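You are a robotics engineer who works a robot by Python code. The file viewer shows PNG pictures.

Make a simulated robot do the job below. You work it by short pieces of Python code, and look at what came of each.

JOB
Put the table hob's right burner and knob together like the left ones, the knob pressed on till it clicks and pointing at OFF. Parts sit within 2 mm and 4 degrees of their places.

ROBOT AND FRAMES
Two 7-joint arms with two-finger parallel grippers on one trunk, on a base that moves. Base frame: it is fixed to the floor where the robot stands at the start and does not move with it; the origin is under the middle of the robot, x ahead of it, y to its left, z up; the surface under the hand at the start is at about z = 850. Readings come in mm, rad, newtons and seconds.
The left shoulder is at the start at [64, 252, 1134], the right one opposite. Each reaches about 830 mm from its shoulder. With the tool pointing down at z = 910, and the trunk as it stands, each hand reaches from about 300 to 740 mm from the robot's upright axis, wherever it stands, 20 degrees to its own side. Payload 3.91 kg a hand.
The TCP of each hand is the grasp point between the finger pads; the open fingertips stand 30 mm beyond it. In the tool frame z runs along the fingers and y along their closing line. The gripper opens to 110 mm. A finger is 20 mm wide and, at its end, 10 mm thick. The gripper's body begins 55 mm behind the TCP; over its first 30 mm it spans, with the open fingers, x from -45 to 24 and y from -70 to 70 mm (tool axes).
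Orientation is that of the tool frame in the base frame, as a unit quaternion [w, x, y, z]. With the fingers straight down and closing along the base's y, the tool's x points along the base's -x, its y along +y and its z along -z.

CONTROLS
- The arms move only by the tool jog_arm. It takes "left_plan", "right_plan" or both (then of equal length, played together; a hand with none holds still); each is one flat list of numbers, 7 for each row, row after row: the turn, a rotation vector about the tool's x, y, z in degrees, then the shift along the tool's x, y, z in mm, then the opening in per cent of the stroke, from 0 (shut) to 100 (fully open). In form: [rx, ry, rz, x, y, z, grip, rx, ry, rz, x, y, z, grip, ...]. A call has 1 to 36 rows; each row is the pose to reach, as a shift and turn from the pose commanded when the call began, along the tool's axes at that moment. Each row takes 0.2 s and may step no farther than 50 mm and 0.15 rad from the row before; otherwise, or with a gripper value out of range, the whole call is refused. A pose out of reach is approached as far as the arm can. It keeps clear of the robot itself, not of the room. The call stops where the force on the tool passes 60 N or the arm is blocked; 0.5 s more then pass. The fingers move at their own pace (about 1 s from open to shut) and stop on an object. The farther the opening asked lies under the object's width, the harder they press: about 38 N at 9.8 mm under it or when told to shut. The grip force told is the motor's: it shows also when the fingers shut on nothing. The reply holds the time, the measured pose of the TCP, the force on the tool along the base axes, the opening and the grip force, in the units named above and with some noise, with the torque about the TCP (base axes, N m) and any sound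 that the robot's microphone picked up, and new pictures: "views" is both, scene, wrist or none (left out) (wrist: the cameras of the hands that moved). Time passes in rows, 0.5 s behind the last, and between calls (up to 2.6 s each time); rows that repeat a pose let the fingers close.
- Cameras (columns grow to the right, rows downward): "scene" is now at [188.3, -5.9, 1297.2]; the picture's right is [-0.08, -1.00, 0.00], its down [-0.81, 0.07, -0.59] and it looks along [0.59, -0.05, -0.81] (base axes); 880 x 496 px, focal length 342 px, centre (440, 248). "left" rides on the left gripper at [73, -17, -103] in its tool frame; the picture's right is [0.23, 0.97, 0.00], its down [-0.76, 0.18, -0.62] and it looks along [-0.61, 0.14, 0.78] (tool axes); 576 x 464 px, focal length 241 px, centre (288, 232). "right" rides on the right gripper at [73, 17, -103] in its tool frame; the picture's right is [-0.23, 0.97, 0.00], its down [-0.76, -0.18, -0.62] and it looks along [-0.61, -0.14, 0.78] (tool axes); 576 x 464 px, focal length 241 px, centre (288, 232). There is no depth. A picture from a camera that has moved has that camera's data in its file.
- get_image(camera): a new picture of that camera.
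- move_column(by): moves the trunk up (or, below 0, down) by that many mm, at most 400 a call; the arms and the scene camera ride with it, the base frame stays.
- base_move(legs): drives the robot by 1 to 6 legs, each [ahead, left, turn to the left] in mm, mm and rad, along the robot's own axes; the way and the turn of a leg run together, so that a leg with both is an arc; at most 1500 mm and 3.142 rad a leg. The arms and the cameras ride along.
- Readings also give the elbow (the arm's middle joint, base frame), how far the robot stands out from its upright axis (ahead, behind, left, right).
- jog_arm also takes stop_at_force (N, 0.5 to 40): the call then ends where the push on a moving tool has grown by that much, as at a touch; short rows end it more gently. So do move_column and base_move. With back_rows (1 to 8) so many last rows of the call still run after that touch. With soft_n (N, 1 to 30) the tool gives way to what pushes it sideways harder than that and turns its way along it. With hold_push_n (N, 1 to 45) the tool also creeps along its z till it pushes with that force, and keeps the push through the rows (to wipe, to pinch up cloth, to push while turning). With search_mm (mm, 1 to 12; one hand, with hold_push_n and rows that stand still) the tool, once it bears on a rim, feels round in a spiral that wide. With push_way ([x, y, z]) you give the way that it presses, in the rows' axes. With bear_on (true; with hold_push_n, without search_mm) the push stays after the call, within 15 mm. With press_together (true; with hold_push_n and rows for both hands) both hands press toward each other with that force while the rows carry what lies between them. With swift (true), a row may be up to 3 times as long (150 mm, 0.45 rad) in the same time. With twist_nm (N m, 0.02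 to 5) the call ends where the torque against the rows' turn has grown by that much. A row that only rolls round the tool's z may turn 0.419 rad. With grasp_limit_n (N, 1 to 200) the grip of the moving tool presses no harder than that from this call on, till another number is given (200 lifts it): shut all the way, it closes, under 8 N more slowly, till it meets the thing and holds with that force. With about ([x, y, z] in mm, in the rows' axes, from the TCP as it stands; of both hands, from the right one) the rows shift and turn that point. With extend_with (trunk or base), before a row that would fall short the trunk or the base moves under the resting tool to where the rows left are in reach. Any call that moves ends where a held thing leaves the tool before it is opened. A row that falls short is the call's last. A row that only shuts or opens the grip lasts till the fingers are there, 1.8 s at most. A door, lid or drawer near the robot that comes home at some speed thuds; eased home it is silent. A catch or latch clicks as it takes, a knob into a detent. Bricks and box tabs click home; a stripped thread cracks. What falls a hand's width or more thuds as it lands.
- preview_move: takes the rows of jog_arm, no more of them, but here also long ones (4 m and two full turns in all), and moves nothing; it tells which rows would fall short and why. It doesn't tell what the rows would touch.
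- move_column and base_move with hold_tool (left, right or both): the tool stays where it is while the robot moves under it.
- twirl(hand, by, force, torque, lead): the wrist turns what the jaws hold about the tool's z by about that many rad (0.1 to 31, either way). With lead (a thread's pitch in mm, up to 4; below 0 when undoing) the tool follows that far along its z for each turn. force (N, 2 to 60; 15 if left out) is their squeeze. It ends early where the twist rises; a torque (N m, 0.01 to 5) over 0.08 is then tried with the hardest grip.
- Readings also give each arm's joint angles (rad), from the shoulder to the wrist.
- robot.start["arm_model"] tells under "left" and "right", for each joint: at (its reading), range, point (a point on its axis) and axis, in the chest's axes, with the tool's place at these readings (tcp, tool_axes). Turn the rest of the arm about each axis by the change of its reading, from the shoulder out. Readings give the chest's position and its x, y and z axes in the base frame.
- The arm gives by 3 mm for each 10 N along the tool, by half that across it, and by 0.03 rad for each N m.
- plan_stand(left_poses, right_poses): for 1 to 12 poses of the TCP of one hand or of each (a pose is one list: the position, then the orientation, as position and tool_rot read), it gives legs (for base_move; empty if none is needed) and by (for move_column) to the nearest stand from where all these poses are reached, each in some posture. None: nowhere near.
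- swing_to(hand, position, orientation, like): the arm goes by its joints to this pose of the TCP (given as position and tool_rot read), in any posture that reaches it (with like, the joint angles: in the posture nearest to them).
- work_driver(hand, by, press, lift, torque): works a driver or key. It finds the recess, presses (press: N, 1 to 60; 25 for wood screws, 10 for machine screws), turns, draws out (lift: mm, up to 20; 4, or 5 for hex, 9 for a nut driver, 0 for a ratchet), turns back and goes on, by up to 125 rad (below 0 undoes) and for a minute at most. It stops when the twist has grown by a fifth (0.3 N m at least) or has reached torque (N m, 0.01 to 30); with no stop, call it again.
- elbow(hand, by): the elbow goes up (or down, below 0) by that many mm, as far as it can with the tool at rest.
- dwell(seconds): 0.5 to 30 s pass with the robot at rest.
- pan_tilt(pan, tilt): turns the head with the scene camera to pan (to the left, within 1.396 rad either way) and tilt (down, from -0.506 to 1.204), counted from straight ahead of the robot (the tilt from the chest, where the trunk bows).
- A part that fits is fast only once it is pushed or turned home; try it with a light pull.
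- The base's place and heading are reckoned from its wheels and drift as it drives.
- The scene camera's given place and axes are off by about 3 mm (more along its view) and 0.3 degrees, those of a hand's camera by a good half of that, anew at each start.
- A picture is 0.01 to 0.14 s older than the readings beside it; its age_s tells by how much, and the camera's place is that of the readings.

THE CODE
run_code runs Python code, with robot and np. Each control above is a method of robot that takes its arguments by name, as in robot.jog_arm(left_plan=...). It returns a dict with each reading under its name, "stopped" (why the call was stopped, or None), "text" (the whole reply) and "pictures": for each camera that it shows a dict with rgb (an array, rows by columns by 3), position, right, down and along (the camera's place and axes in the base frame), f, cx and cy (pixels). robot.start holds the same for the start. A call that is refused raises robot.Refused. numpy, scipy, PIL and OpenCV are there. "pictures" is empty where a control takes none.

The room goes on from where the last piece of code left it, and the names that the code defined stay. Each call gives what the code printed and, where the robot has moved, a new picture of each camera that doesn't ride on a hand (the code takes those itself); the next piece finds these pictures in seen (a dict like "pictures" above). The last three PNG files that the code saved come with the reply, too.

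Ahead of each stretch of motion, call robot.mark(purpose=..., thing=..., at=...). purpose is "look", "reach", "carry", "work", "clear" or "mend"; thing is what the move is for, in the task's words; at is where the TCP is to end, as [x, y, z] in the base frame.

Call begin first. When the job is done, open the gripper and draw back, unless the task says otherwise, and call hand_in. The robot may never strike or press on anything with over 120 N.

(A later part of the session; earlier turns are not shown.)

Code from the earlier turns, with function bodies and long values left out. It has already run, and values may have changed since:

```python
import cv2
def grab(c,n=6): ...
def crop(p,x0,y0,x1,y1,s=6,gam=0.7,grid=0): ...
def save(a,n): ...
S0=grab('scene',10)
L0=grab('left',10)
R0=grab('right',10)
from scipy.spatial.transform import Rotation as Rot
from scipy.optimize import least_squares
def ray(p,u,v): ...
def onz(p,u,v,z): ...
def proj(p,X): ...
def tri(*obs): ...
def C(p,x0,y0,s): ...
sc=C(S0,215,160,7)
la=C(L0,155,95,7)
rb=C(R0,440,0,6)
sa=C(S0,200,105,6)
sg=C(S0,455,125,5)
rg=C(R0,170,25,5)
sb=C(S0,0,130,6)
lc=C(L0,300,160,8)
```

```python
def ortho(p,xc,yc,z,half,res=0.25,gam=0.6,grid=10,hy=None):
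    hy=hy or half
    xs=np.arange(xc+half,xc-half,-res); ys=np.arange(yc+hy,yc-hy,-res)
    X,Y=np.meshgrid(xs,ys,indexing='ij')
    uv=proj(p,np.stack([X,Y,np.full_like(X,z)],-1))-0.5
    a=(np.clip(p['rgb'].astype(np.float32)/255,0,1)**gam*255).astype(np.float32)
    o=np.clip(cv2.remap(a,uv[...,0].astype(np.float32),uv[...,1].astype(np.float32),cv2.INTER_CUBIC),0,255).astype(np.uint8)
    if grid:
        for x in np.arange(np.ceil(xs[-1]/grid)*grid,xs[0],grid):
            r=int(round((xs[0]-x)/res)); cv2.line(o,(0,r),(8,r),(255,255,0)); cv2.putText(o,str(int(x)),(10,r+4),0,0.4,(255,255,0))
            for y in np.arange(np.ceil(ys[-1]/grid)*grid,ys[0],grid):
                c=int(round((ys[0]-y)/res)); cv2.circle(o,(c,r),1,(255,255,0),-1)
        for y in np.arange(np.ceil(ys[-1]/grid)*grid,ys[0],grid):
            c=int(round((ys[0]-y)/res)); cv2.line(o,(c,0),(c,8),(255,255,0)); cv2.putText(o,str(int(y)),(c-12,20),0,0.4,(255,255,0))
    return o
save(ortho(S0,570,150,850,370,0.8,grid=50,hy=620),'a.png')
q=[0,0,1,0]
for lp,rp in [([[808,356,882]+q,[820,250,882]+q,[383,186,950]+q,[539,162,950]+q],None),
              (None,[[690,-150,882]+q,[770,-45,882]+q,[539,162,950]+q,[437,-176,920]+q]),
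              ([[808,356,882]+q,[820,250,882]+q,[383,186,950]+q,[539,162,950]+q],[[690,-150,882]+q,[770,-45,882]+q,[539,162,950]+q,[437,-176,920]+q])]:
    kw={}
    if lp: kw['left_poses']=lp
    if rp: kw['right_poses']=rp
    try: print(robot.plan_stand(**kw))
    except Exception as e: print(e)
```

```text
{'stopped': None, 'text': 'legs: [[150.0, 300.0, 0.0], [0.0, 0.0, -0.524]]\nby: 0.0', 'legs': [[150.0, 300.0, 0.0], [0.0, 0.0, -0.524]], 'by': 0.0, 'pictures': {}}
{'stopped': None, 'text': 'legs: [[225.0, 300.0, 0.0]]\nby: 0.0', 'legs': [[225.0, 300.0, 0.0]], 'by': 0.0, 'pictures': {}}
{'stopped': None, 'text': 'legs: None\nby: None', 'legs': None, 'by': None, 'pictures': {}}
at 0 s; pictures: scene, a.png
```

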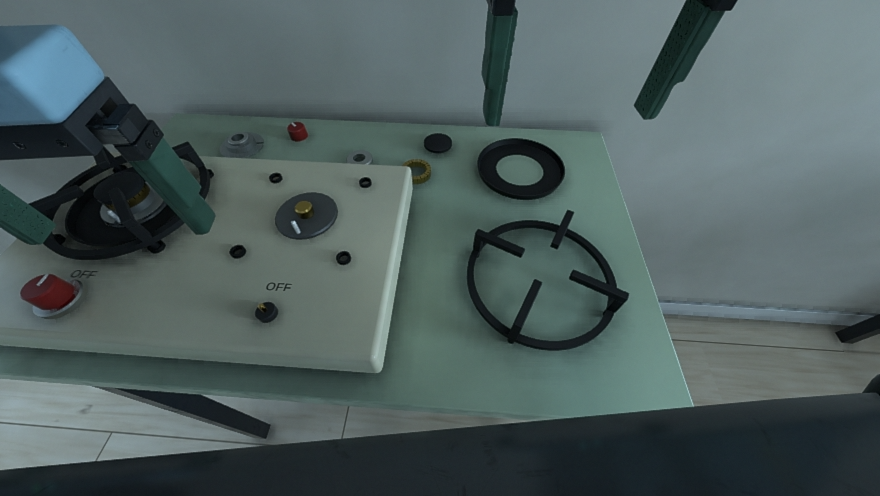

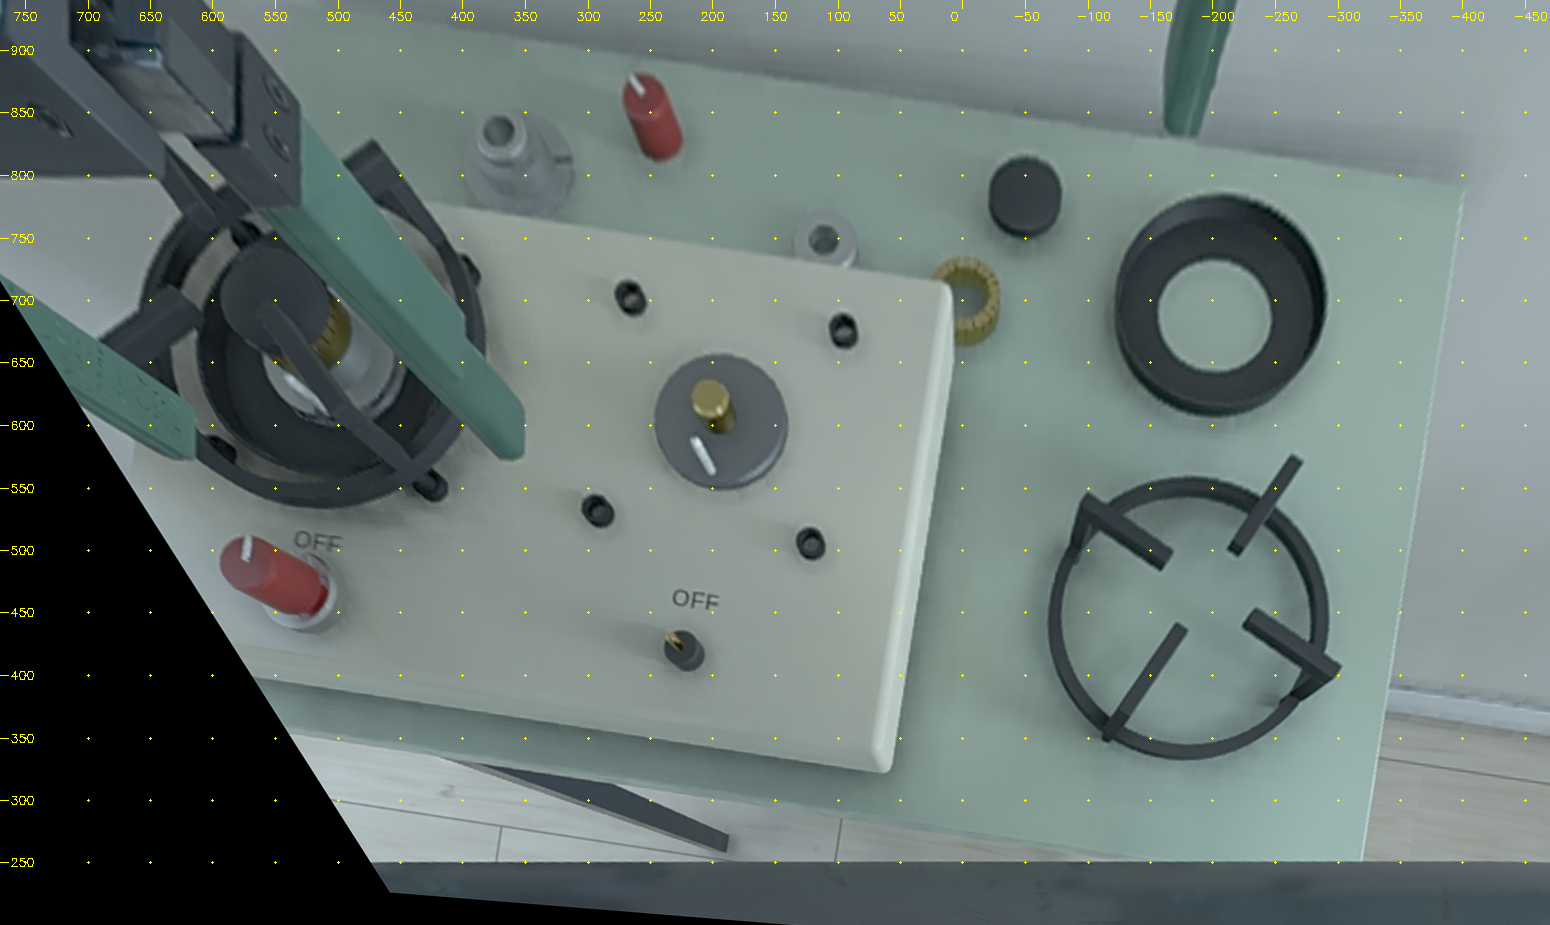

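```python
print('leg foot',onz(S0,267,438,0),onz(S0,271,425,0))
print('wall foot',onz(S0,665,315,0),onz(S0,840,325,0))
print('table FL',onz(L0,522.5,167.5,850),'BR',onz(S0,601.5,132.5,850),'right edge',onz(S0,693,405,850),'front',onz(S0,0,378,850),onz(S0,550,417,850))
print('hob corners',onz(S0,408,167,917),onz(S0,377,362,917))
print('other leg',onz(S0,840,338,0))
AM=robot.start['arm_model']
def fk(h,qq):
    m=AM[h];R=np.eye(3);t=np.zeros(3);pts=[]
    for i in range(7):
        a=np.array(m['axis'][i]);a/=np.linalg.norm(a);p=np.array(m['point'][i])
        pts.append(R@p+t)
        Ri=Rot.from_rotvec(a*(qq[i]-m['at'][i])).as_matrix()
        t=t+R@(p-Ri@p);R=R@Ri
    return R@np.array(m['tcp'])+t,R@np.array(m['tool_axes']).T,np.array(pts)
for e in [0.035,0.3,0.5,0.8,1.2,2.0,2.3,2.5]:
    qq=list(AM['left']['at']);qq[3]=e;p,R,pts=fk('left',qq);print(e,np.linalg.norm(pts[5]-pts[1]))
def Rdown(yaw): return (Rot.from_euler('z',yaw,degrees=True)*Rot.from_quat([0,1,0,0]))
def Rq(q): return Rot.from_quat([q[1],q[2],q[3],q[0]])
def qR(R): x=R.as_quat(); return [x[3],x[0],x[1],x[2]]
st=robot.start
def row(p0,R0,p,R,g): return list((R0.inv()*R).as_rotvec(degrees=True))+list(R0.inv().apply(np.array(p,float)-p0))+[g]
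print(robot.preview_move(left_plan=row(np.array(st['left_position']),Rq(st['left_tool_rot']),[808,356,885],Rdown(0),100))['text'])
print(robot.preview_move(right_plan=row(np.array(st['right_position']),Rq(st['right_tool_rot']),[686,-283,885],Rdown(0),100))['text'])
print(robot.preview_move(right_plan=row(np.array(st['right_position']),Rq(st['right_tool_rot']),[772,-49,885],Rdown(0),100))['text'])
for x in [220,260,300,340]:
  print(x,robot.preview_move(left_plan=row(np.array(st['left_position']),Rq(st['left_tool_rot']),[x,50,960],Rdown(0),100))['text'])
```

```text
leg foot [392.76 557.58   0.  ] [431.49 552.43   0.  ]
wall foot [ 715.08 -975.61    0.  ] [  616.07 -1658.57     0.  ]
table FL [371.22 622.61 850.  ] BR [ 789.96 -402.1   850.  ] right edge [ 253.12 -318.94  850.  ] front [354.4  540.08 850.  ] [ 254.1  -142.53  850.  ]
hob corners [634.15  11.4  917.  ] [314.03  53.9  917.  ]
other leg [  564.87 -1616.86     0.  ]
0.035 640.9045745309824
0.3 641.7454699380285
0.5 634.9359972502938
0.8 612.8851907117914
1.2 562.2456214772166
2.0 396.85034489249523
2.3 317.0511072694698
2.5 259.87983493757986
left hand would fall short: row 1 (row 1: the arm is stretched; short by 124.0 mm and 0.0 rad; no clear posture reaches the last pose from here; it does with the base 200.0 mm ahead and 0.0 to the left; with extend_with the robot looks for a place from which the rows are in reach)
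every row is in reach
right hand would fall short: row 1 (row 1: the arm is stretched; short by 119.0 mm and 0.0 rad; no clear posture reaches the last pose from here; it does with the base 200.0 mm ahead and 0.0 to the left; with extend_with the robot looks for a place from which the rows are in reach)
220 left hand would fall short: row 1 (row 1: the arm would meet the robot's body; short by 98.0 mm and 0.0 rad; the last pose is in reach with the trunk moved by 50.0 mm; with extend_with the robot looks for a place from which the rows are in reach)
260 every row is in reach
300 every row is in reach
340 every row is in reach
at 0 s; pictures: scene
```

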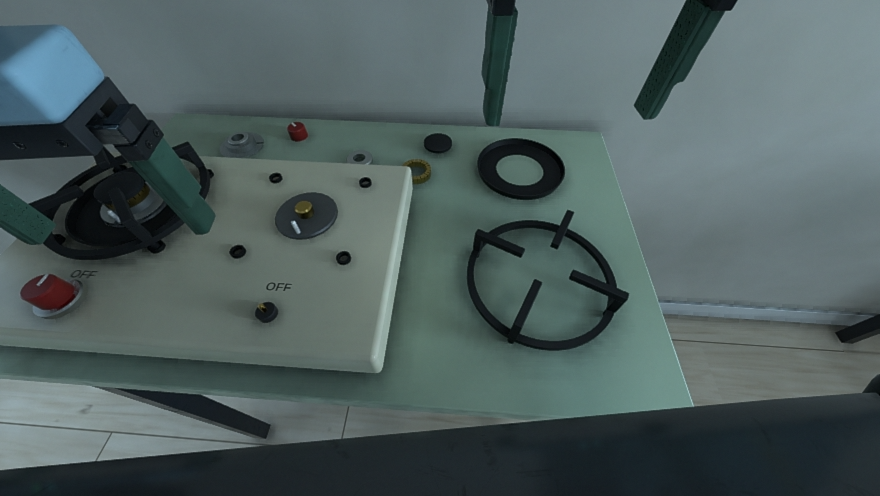

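```python
B0=np.array([538.7,162.5]);HY=-8.7
U=np.array([np.cos(np.radians(HY)),np.sin(np.radians(HY))]);V=np.array([-U[1],U[0]])
def W(u,v,z): return [*(B0+u*U+v*V),z]
for u in [200,260,300,340,380,420]:
    r=robot.plan_stand(left_poses=[W(u,200,885)+qR(Rdown(HY))],right_poses=[W(u,-290,885)+qR(Rdown(HY))])
    print(u,r['legs'],r['by'], None if not r['legs'] else ((np.array(r['legs'][0][:2])-B0)@U,(np.array(r['legs'][0][:2])-B0)@V))
from scipy.ndimage import map_coordinates, gaussian_filter
def circ(c,r,ang,R=None):
    a=np.radians(ang);P=np.stack([r*np.cos(a),r*np.sin(a),0*a],-1)
    return np.asarray(c,float)+(P if R is None else R.apply(P))
def samp(p,uv):
    if 'sm' not in p: p['sm']=gaussian_filter((np.clip(p['rgb'].astype(float),0,255)/255)**0.8*255,(0.5,0.5,0))
    return np.stack([map_coordinates(p['sm'][...,k],[uv[...,1]-.5,uv[...,0]-.5],order=1,mode='nearest') for k in range(3)],-1)
def edges(p,c,r,ang,w=3,thr=3):
    uv=proj(p,circ(c,r,ang));t=proj(p,circ(c,r,ang+0.5))-uv;t/=np.linalg.norm(t,axis=1)[:,None];n=np.stack([t[:,1],-t[:,0]],1)
    s=np.arange(-w,w+.01,.1);G=uv[:,None]+s[None,:,None]*n[:,None]
    g=np.linalg.norm(samp(p,G+.6*n[:,None])-samp(p,G-.6*n[:,None]),axis=-1)
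    g=gaussian_filter(g,(0,3),mode='nearest')
    i=g.argmax(1);ok=(i>0)&(i<len(s)-1)&(g.max(1)>thr)
    H,Wd=p['rgb'].shape[:2];ok&=(uv[:,0]>2)&(uv[:,0]<Wd-2)&(uv[:,1]>2)&(uv[:,1]<H-2)
    return (uv+s[i][:,None]*n)[ok]
def back(p,uv,z):
    d=p['along']+np.outer((uv[:,0]-p['cx'])/p['f'],p['right'])+np.outer((uv[:,1]-p['cy'])/p['f'],p['down'])
    return p['position']+d*((z-p['position'][2])/d[:,2])[:,None]
def arc(p,c,kind):
    a0=np.degrees(np.arctan2(p['position'][1]-c[1],p['position'][0]-c[0]))
    if isinstance(kind,str): return {'all':np.arange(0,360,4.),'near':a0+np.arange(-75,76,3.),'far':a0+180+np.arange(-75,76,3.)}[kind]
    return np.asarray(kind,float)
def fitc(views,c,r,fixz=True,fixr=False,ws=(3,2,1.5),pr=''):
    x=np.array([*c,r],float);fr=[0,1]+([] if fixz else [2])+([] if fixr else [3])
    for w in ws:
        E=[(p,edges(p,x[:3],x[3],arc(p,x,k),w)) for p,k in views]
        def res(y):
            z=x.copy();z[fr]=y
            return np.concatenate([np.linalg.norm(back(p,e,z[2])[:,:2]-z[:2],axis=1)-z[3] for p,e in E])
        s=least_squares(res,x[fr],loss='cauchy',f_scale=0.3);x[fr]=s.x
    if pr: print(pr,x,'n',len(s.fun),'mad %.2f'%np.median(abs(s.fun)))
    return x
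def over(p,box,curves,s=6,gam=0.6,grid=20):
    a=crop(p,*box,s,gam,grid)
    for i,P in enumerate(curves):
        for u,v in (proj(p,np.atleast_2d(P))-box[:2])*s:
            cv2.circle(a,(int(u),int(v)),1,[(255,0,0),(0,255,0),(0,128,255),(255,0,255),(255,255,0),(0,255,255)][i%6],-1)
    return a
A=np.arange(0,360,5.)
for n,p in [('S',S0),('L',L0),('R',R0)]:
    fitc([(p,'all')],[538.7,162.5,919],45,pr='seat '+n)
for n,p in [('S',S0),('R',R0)]:
    fitc([(p,'all')],[686,-202,851],46,pr='trayhole '+n)
fitc([(S0,'far')],[686,-202,860],82,pr='tray top')
fitc([(S0,'near')],[686,-202,850],80,pr='tray bottom')
```

```text
200 [[225.0, 150.0, 0.0]] 0.0 (np.float64(-308.1997720387938), np.float64(-59.80669289666122))
260 [[225.0, 150.0, 0.0]] 0.0 (np.float64(-308.1997720387938), np.float64(-59.80669289666122))
300 [[225.0, 150.0, 0.0]] 0.0 (np.float64(-308.1997720387938), np.float64(-59.80669289666122))
340 None None None
380 None None None
420 None None None
seat S [538.44 162.58 919.    45.75] n 88 mad 0.62
seat L [539.08 162.9  919.    46.02] n 86 mad 0.24
seat R [538.35 162.   919.    45.99] n 88 mad 0.44
trayhole S [ 686.37 -200.89  851.     44.61] n 90 mad 0.36
trayhole R [ 688.29 -204.08  851.     45.48] n 90 mad 0.25
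tray top [ 688.24 -201.17  860.     83.23] n 51 mad 0.25
tray bottom [ 686.47 -201.24  850.     79.77] n 51 mad 0.16
at 0 s; pictures: scene
```

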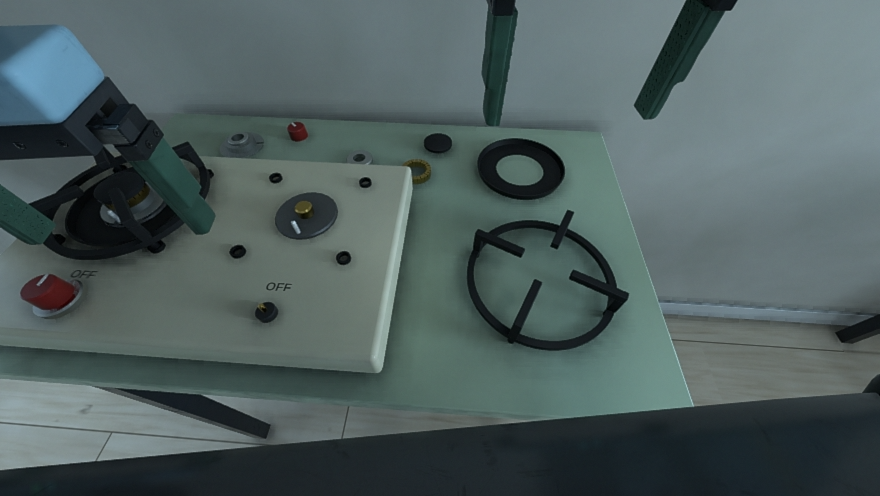

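```python
ST=dict(robot.start)
def upd(r,pr=True):
    ST.update({k:v for k,v in r.items() if k!='pictures'})
    if pr: print(r['text'])
    return r
robot.mark(purpose='reach',thing='drip tray of the right burner',at=[553,-4,1178])
r=upd(robot.base_move(legs=[[20,120,0],[137,70.6,-0.152]]))
S1=grab('scene',10);L1=grab('left',10);R1=grab('right',10)
save(crop(S1,0,0,880,496,2,0.8),'a.png');save(crop(L1,0,0,576,330,2,0.7),'b.png');save(crop(R1,0,0,576,330,2,0.7),'c.png')
```

```text
clock: 3.3
left_position: [556.3, 342.8, 1126.2]
left_tool_rot: [0.0, 0.076, 0.997, 0.0]
left_wrist_force: [0.1, -0.2, 0.0]
left_moment: [0.0, -0.02, 0.0]
left_grip_width: 110.3
left_grasp_force: 0.0
left_joint angles: [2.281, 0.899, -1.216, 2.152, 2.014, -1.923, 1.363]
left_elbow: [514.2, 625.9, 1200.8]
right_position: [547.4, -5.0, 1177.9]
right_tool_rot: [0.001, 0.078, 0.997, 0.001]
right_wrist_force: [0.7, 0.3, 0.0]
right_moment: [0.02, 0.01, -0.02]
right_grip_width: 109.9
right_grasp_force: 0.1
right_joint angles: [2.318, 0.515, -1.169, 1.822, -1.169, 2.007, -1.691]
right_elbow: [445.7, -260.5, 1228.8]
trunk travel left (down, up): [-397.0, 117.0]
robot x, y, heading: [158.7, 181.9, -0.151]
stands out: [462.0, 292.0, 566.0, 464.0]
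chest position: [203.4, 173.0, 1142.2]
chest axes: [[0.8803, -0.1355, -0.4546], [0.1523, 0.9883, 0.0002], [0.4493, -0.0694, 0.8907]]
head pan, tilt: [-0.08, 0.942]
at 3 s; pictures: scene, a.png, b.png, c.png
```

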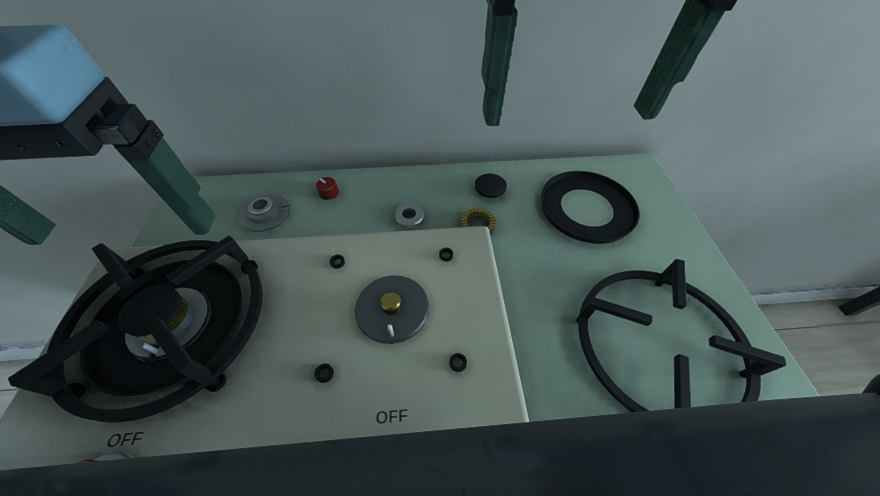

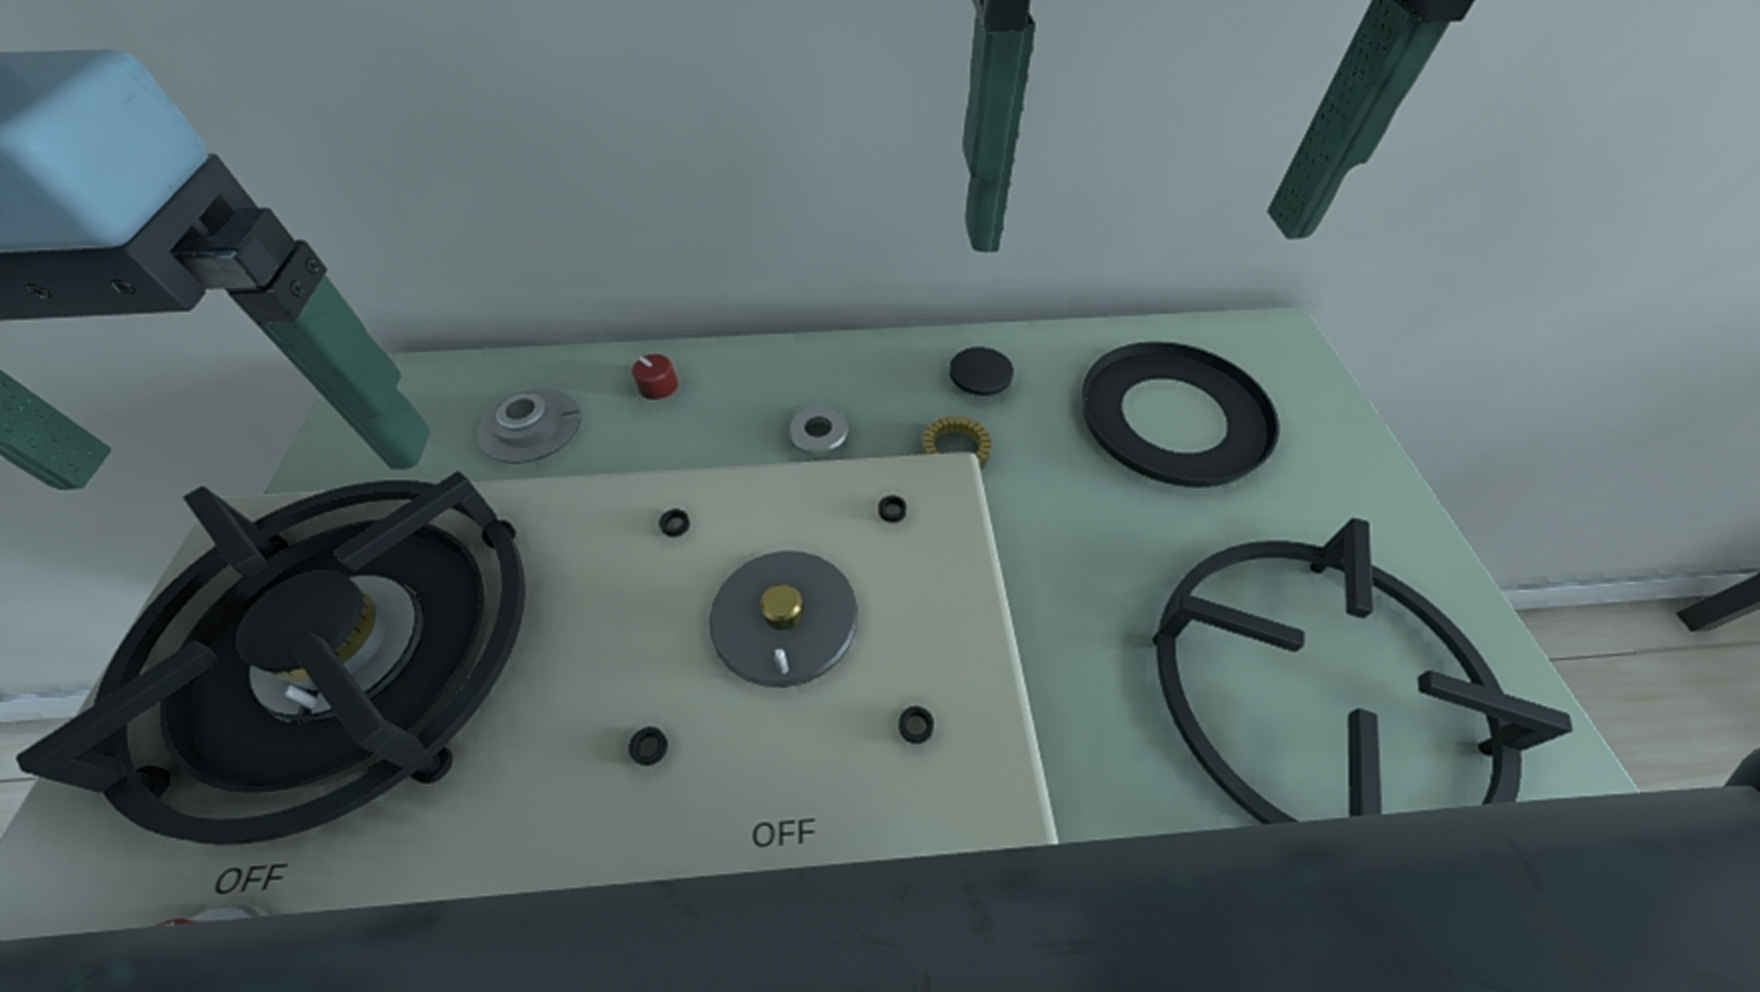

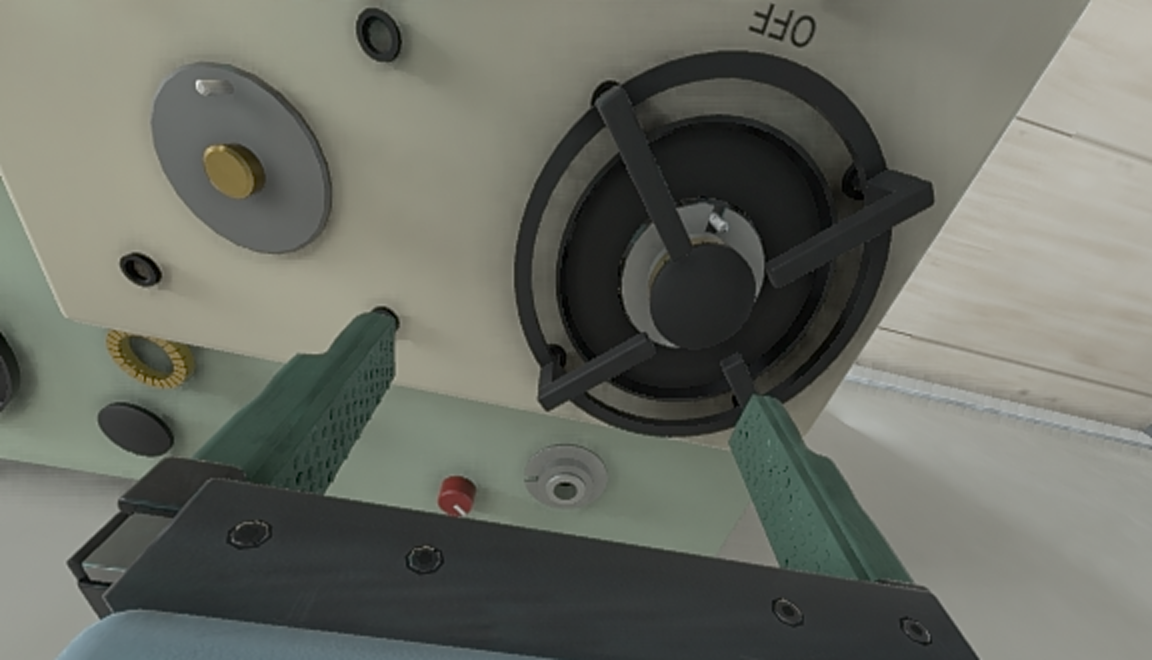

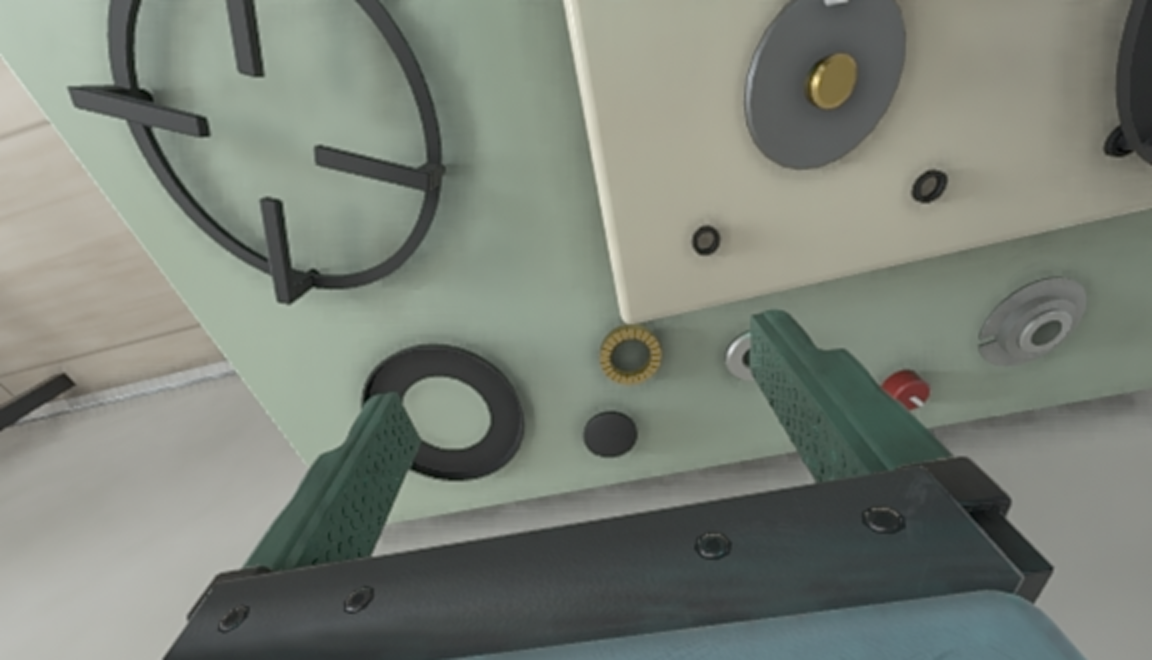

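```python
save(crop(L1,250,15,475,260,5,0.5,grid=20),'a.png')
save(crop(S1,225,160,510,250,6,0.7,grid=20),'b.png')
save(crop(S1,0,225,275,430,5,0.5,grid=20),'c.png')
for n,p in [('S',S1),('L',L1),('R',R1)]:
    fitc([(p,'far')],[538.7,162.5,921],45,pr='seat far '+n,ws=(5,3,2))
    fitc([(p,'near')],[538.7,162.5,917],45,pr='seat near '+n,ws=(5,3,2))
print(tri((S1,781.5/2,600/2),(L1,229/2,171/2),(R1,835/2,81/2)))
for n,p in [('S',S1),('R',R1)]:
    fitc([(p,'all')],[686,-202,851],46,pr='trayhole '+n,ws=(5,3,2))
```

```text
seat far S [536.59 158.85 921.    44.46] n 51 mad 0.17
seat near S [536.73 158.7  917.    44.57] n 48 mad 0.20
seat far L [536.31 158.78 921.    44.01] n 51 mad 0.18
seat near L [535.82 159.48 917.    45.11] n 51 mad 0.11
seat far R [535.11 157.6  921.    44.55] n 42 mad 0.14
seat near R [537.24 152.22 917.    38.97] n 35 mad 0.30
(array([535.87, 158.54, 935.58]), [array([0. , 1.8]), array([-0.9,  0.9]), array([0.7, 0.9])])
trayhole S [ 685.17 -203.67  851.     44.42] n 90 mad 0.28
trayhole R [ 685.04 -206.44  851.     45.18] n 82 mad 0.24
at 3 s; pictures: a.png, b.png, c.png
```

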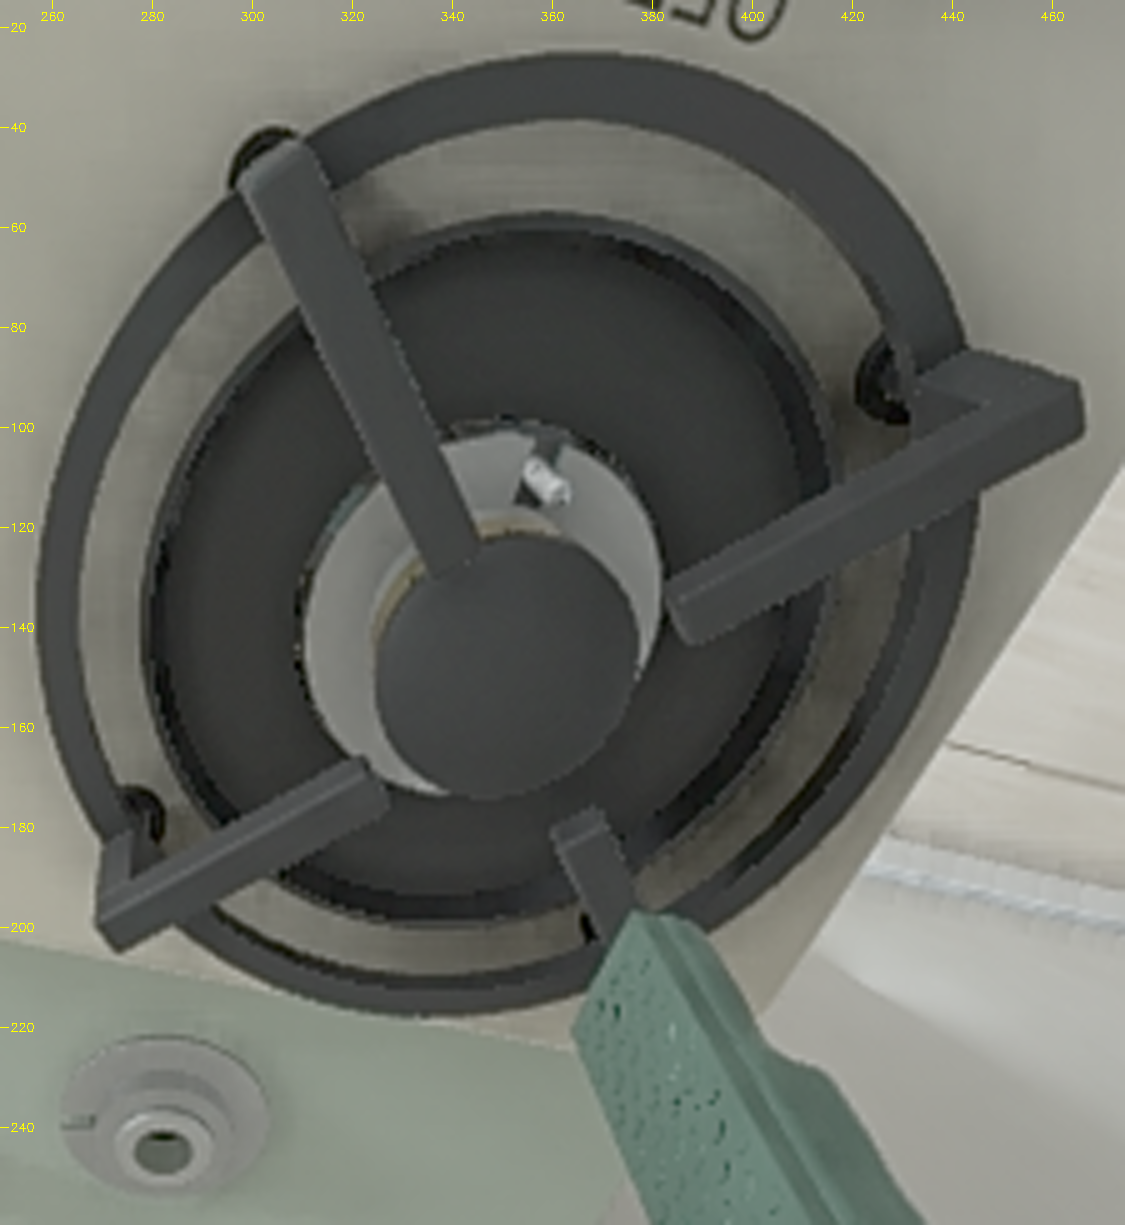

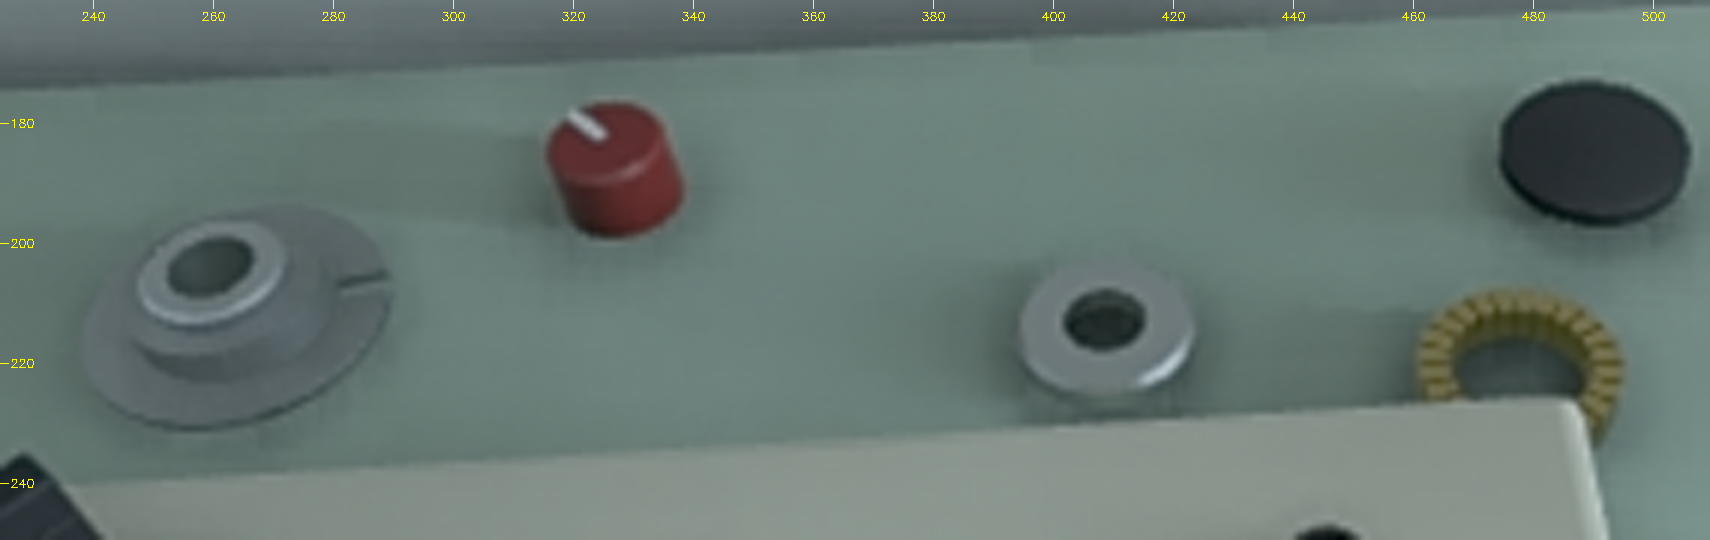

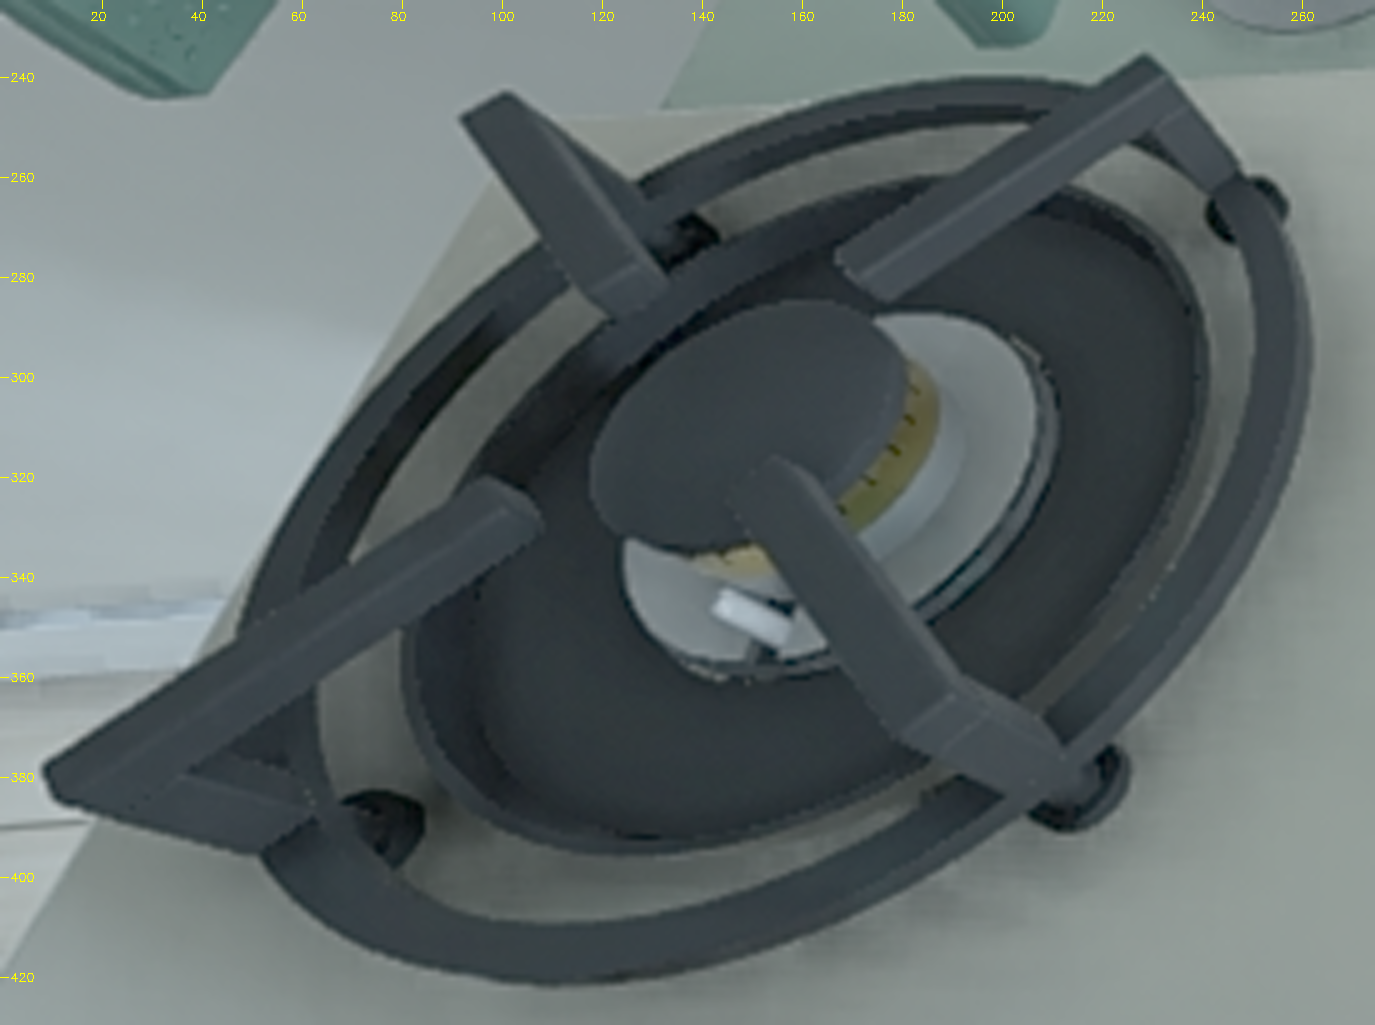

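```python
from scipy.spatial.transform import Slerp
def pose(h): return np.array(ST[h+'_position'],float),Rq(ST[h+'_tool_rot'])
GR={'left':100,'right':100}
def path(h,wps,R=None,g=None,vmax=40,rad=45,n=None,rspan=(0,1),gspan=(0,1),wmax=0.135):
    p0,R0_=pose(h);R=R0_ if R is None else R;g0=GR[h];g=g0 if g is None else g
    P=[p0]+[np.array(w,float) for w in wps];pts=[P[0]]
    for i in range(1,len(P)-1):
        a,b=P[i-1]-P[i],P[i+1]-P[i];la_,lb=np.linalg.norm(a),np.linalg.norm(b)
        s,e=P[i]+a/la_*min(rad,la_*.5),P[i]+b/lb*min(rad,lb*.5)
        pts+=[(1-t)**2*s+2*t*(1-t)*P[i]+t*t*e for t in np.linspace(0,1,15)]
    pts=np.array(pts+[P[-1]]);d=np.r_[0,np.cumsum(np.linalg.norm(np.diff(pts,axis=0),axis=1)+1e-9)]
    rv=(R0_.inv()*R).as_rotvec()
    for N in ([n] if n else range(2,37)):
        t=(np.arange(N)+.5)/N;k=min(0.5,2.5/N);v=np.minimum(1,np.minimum(t,1-t)/k);s=np.cumsum(v)/v.sum()
        pp=np.stack([np.interp(s*d[-1],d,pts[:,j]) for j in range(3)],1)
        sr=np.clip((s-rspan[0])/(rspan[1]-rspan[0]),0,1);sg_=np.clip((s-gspan[0])/(gspan[1]-gspan[0]),0,1)
        if np.linalg.norm(np.diff(np.vstack([p0,pp]),axis=0),axis=1).max()<=vmax and np.diff(np.r_[0,sr]).max()*np.linalg.norm(rv)<=wmax: break
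    return np.c_[np.degrees(np.outer(sr,rv)),R0_.inv().apply(pp-p0),g0+(g-g0)*sg_]
def brief(r,h):
    p,R=pose(h);e=(R*Rdown(0).inv()).as_euler('xyz',degrees=True)
    print(h,'p',p,'rpy',e,'F',r[h+'_wrist_force'],'M',r[h+'_moment'],'w',r[h+'_grip_width'],'gf',r[h+'_grasp_force'],'q',r[h+'_joint angles'],'stop',r['stopped'])
    for k,v in r.items():
        if k not in robot.start: print('   ',k,v)
def jog(h,rows,**kw):
    rows=np.array(rows,float).reshape(-1,7);r=upd(robot.jog_arm(**{h+'_plan':[float(x) for x in rows.ravel()]},**kw),False);GR[h]=rows[-1,6];brief(r,h);return r
def prev(h,rows): return robot.preview_move(**{h+'_plan':[float(x) for x in np.ravel(rows)]})['text']
def go(h,wps,R=None,g=None,kw={},**k):
    rows=path(h,wps,R,g,**k);t=prev(h,rows)
    if not t.startswith('every row'): print('NOT MOVED',t);raise RuntimeError(t)
    return jog(h,rows,**kw)
B0=np.array([536.3,158.7])
TC=np.array([685.1,-204.5]);gp=TC-80.5*V
robot.mark(purpose='reach',thing='drip tray',at=[*gp,883])
go('right',[[*(gp-[15,-30]),1020],[*gp,925]],Rdown(HY),25,rad=80)
R2=grab('right',8);S2=grab('scene',6)
save(crop(R2,0,0,576,330,3,0.6,grid=20),'a.png')
```

```text
right p [ 675.8 -283.2  923.8] rpy [ 0.11  0.12 -8.6 ] F [0.1, -0.3, -0.3] M [0.05, -0.02, -0.01] w 29.2 gf 0.1 q [2.066, 0.897, -1.665, 1.375, -1.538, 1.499, -2.67] stop None
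    right joints allow a turn about the tool's z of [5.585, -0.349]
at 6 s; pictures: scene, a.png
```

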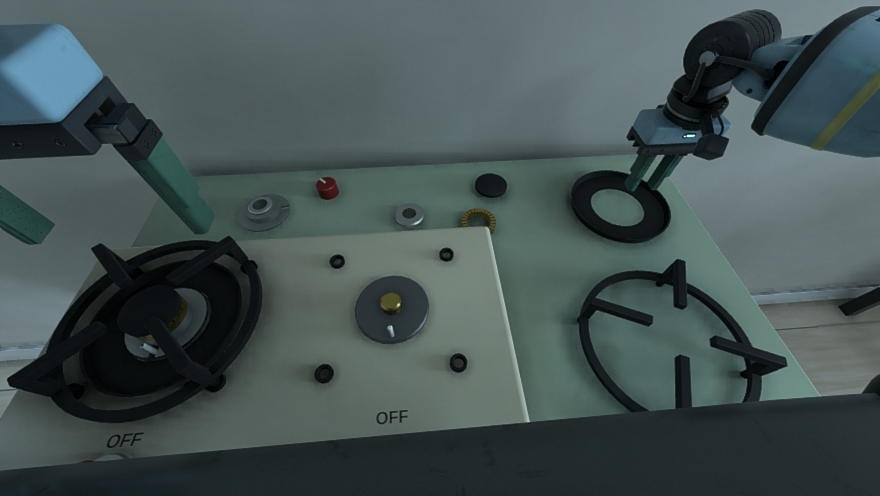

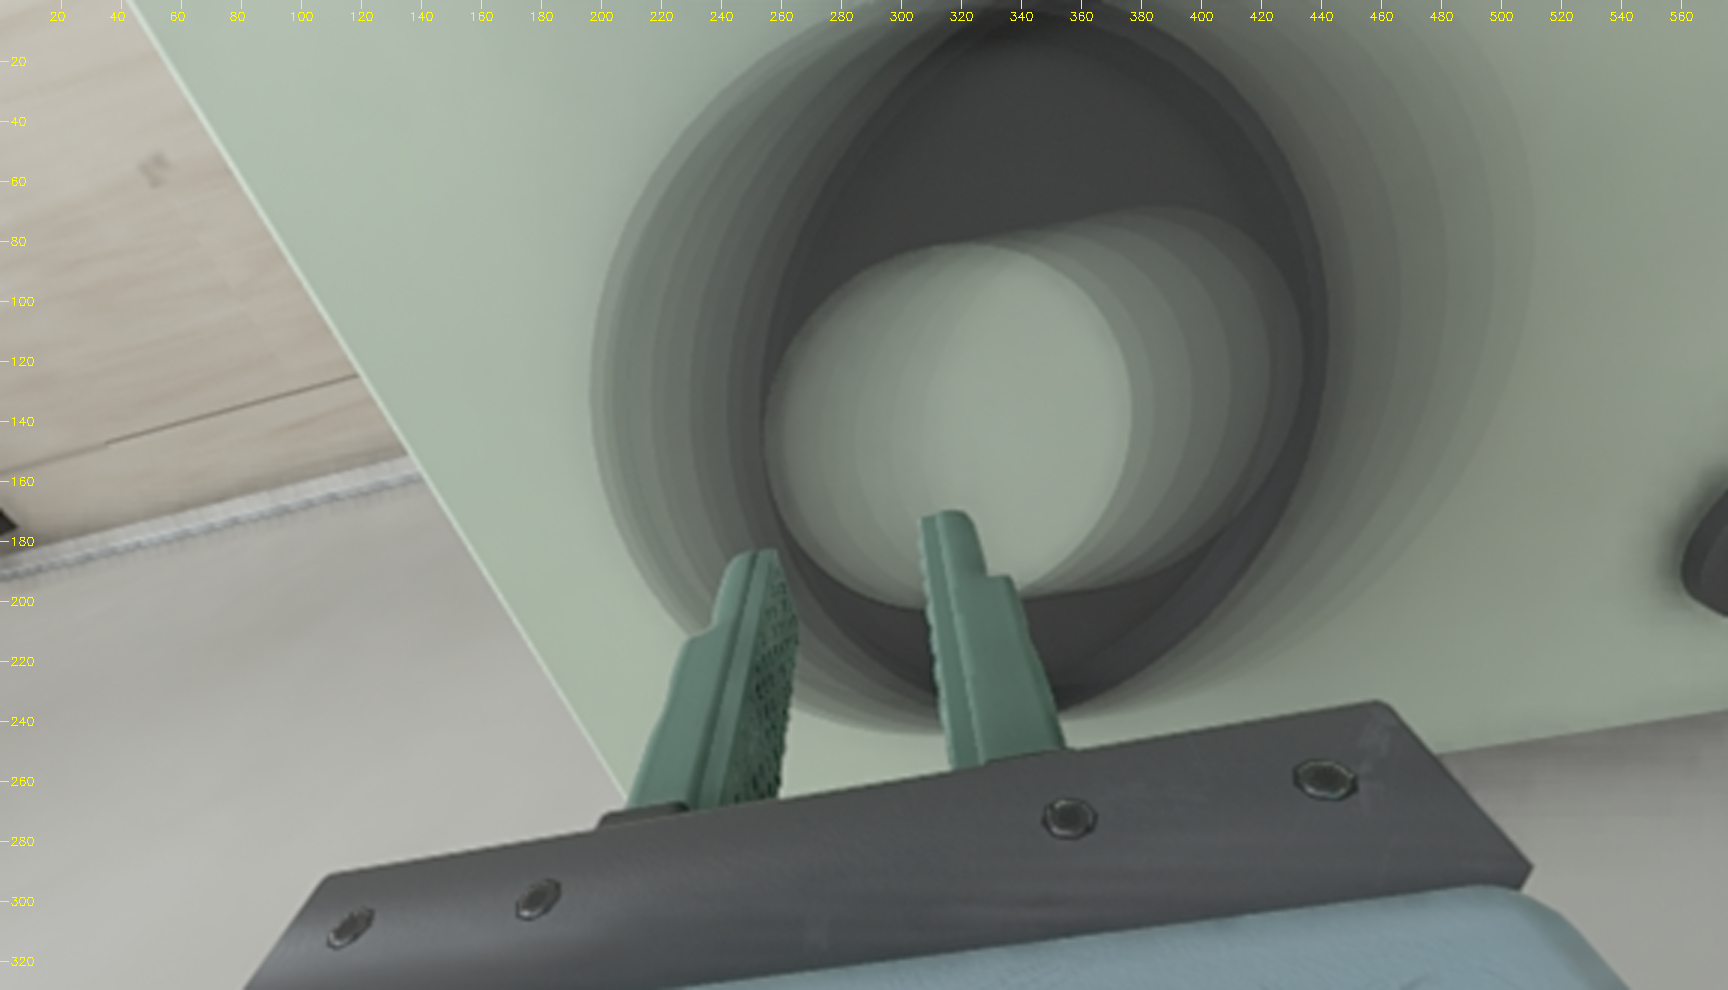

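```python
R2=grab('right',6);S2=grab('scene',6);R2b=grab('right',6)
print('change',np.abs(gaussian_filter(R2['rgb']-R2b['rgb'],(1,1,0))).max(),R2['position'],R2b['position'])
save(crop(R2b,150,0,480,300,4,0.5,grid=20),'a.png')
c=onz(S2,617,207,851);print(c)
for n,p in [('S',S2),('R',R2b)]:
    x=fitc([(p,'all')],c,45,pr='trayhole '+n,ws=(7,3,2))
save(np.abs(S2['rgb']-S1['rgb'])*4,'b.png')
save(crop(S2,540,0,880,260,4,0.6,grid=20),'c.png')
```

```text
change 5.781431602993052 [ 605.4 -256.5 1027.2] [ 605.4 -256.5 1027.2]
[ 673.36 -254.68  851.  ]
trayhole S [ 673.76 -255.09  851.     44.4 ] n 90 mad 0.39
trayhole R [ 673.11 -261.21  851.     44.47] n 83 mad 0.09
at 6 s; pictures: a.png, b.png, c.png
```

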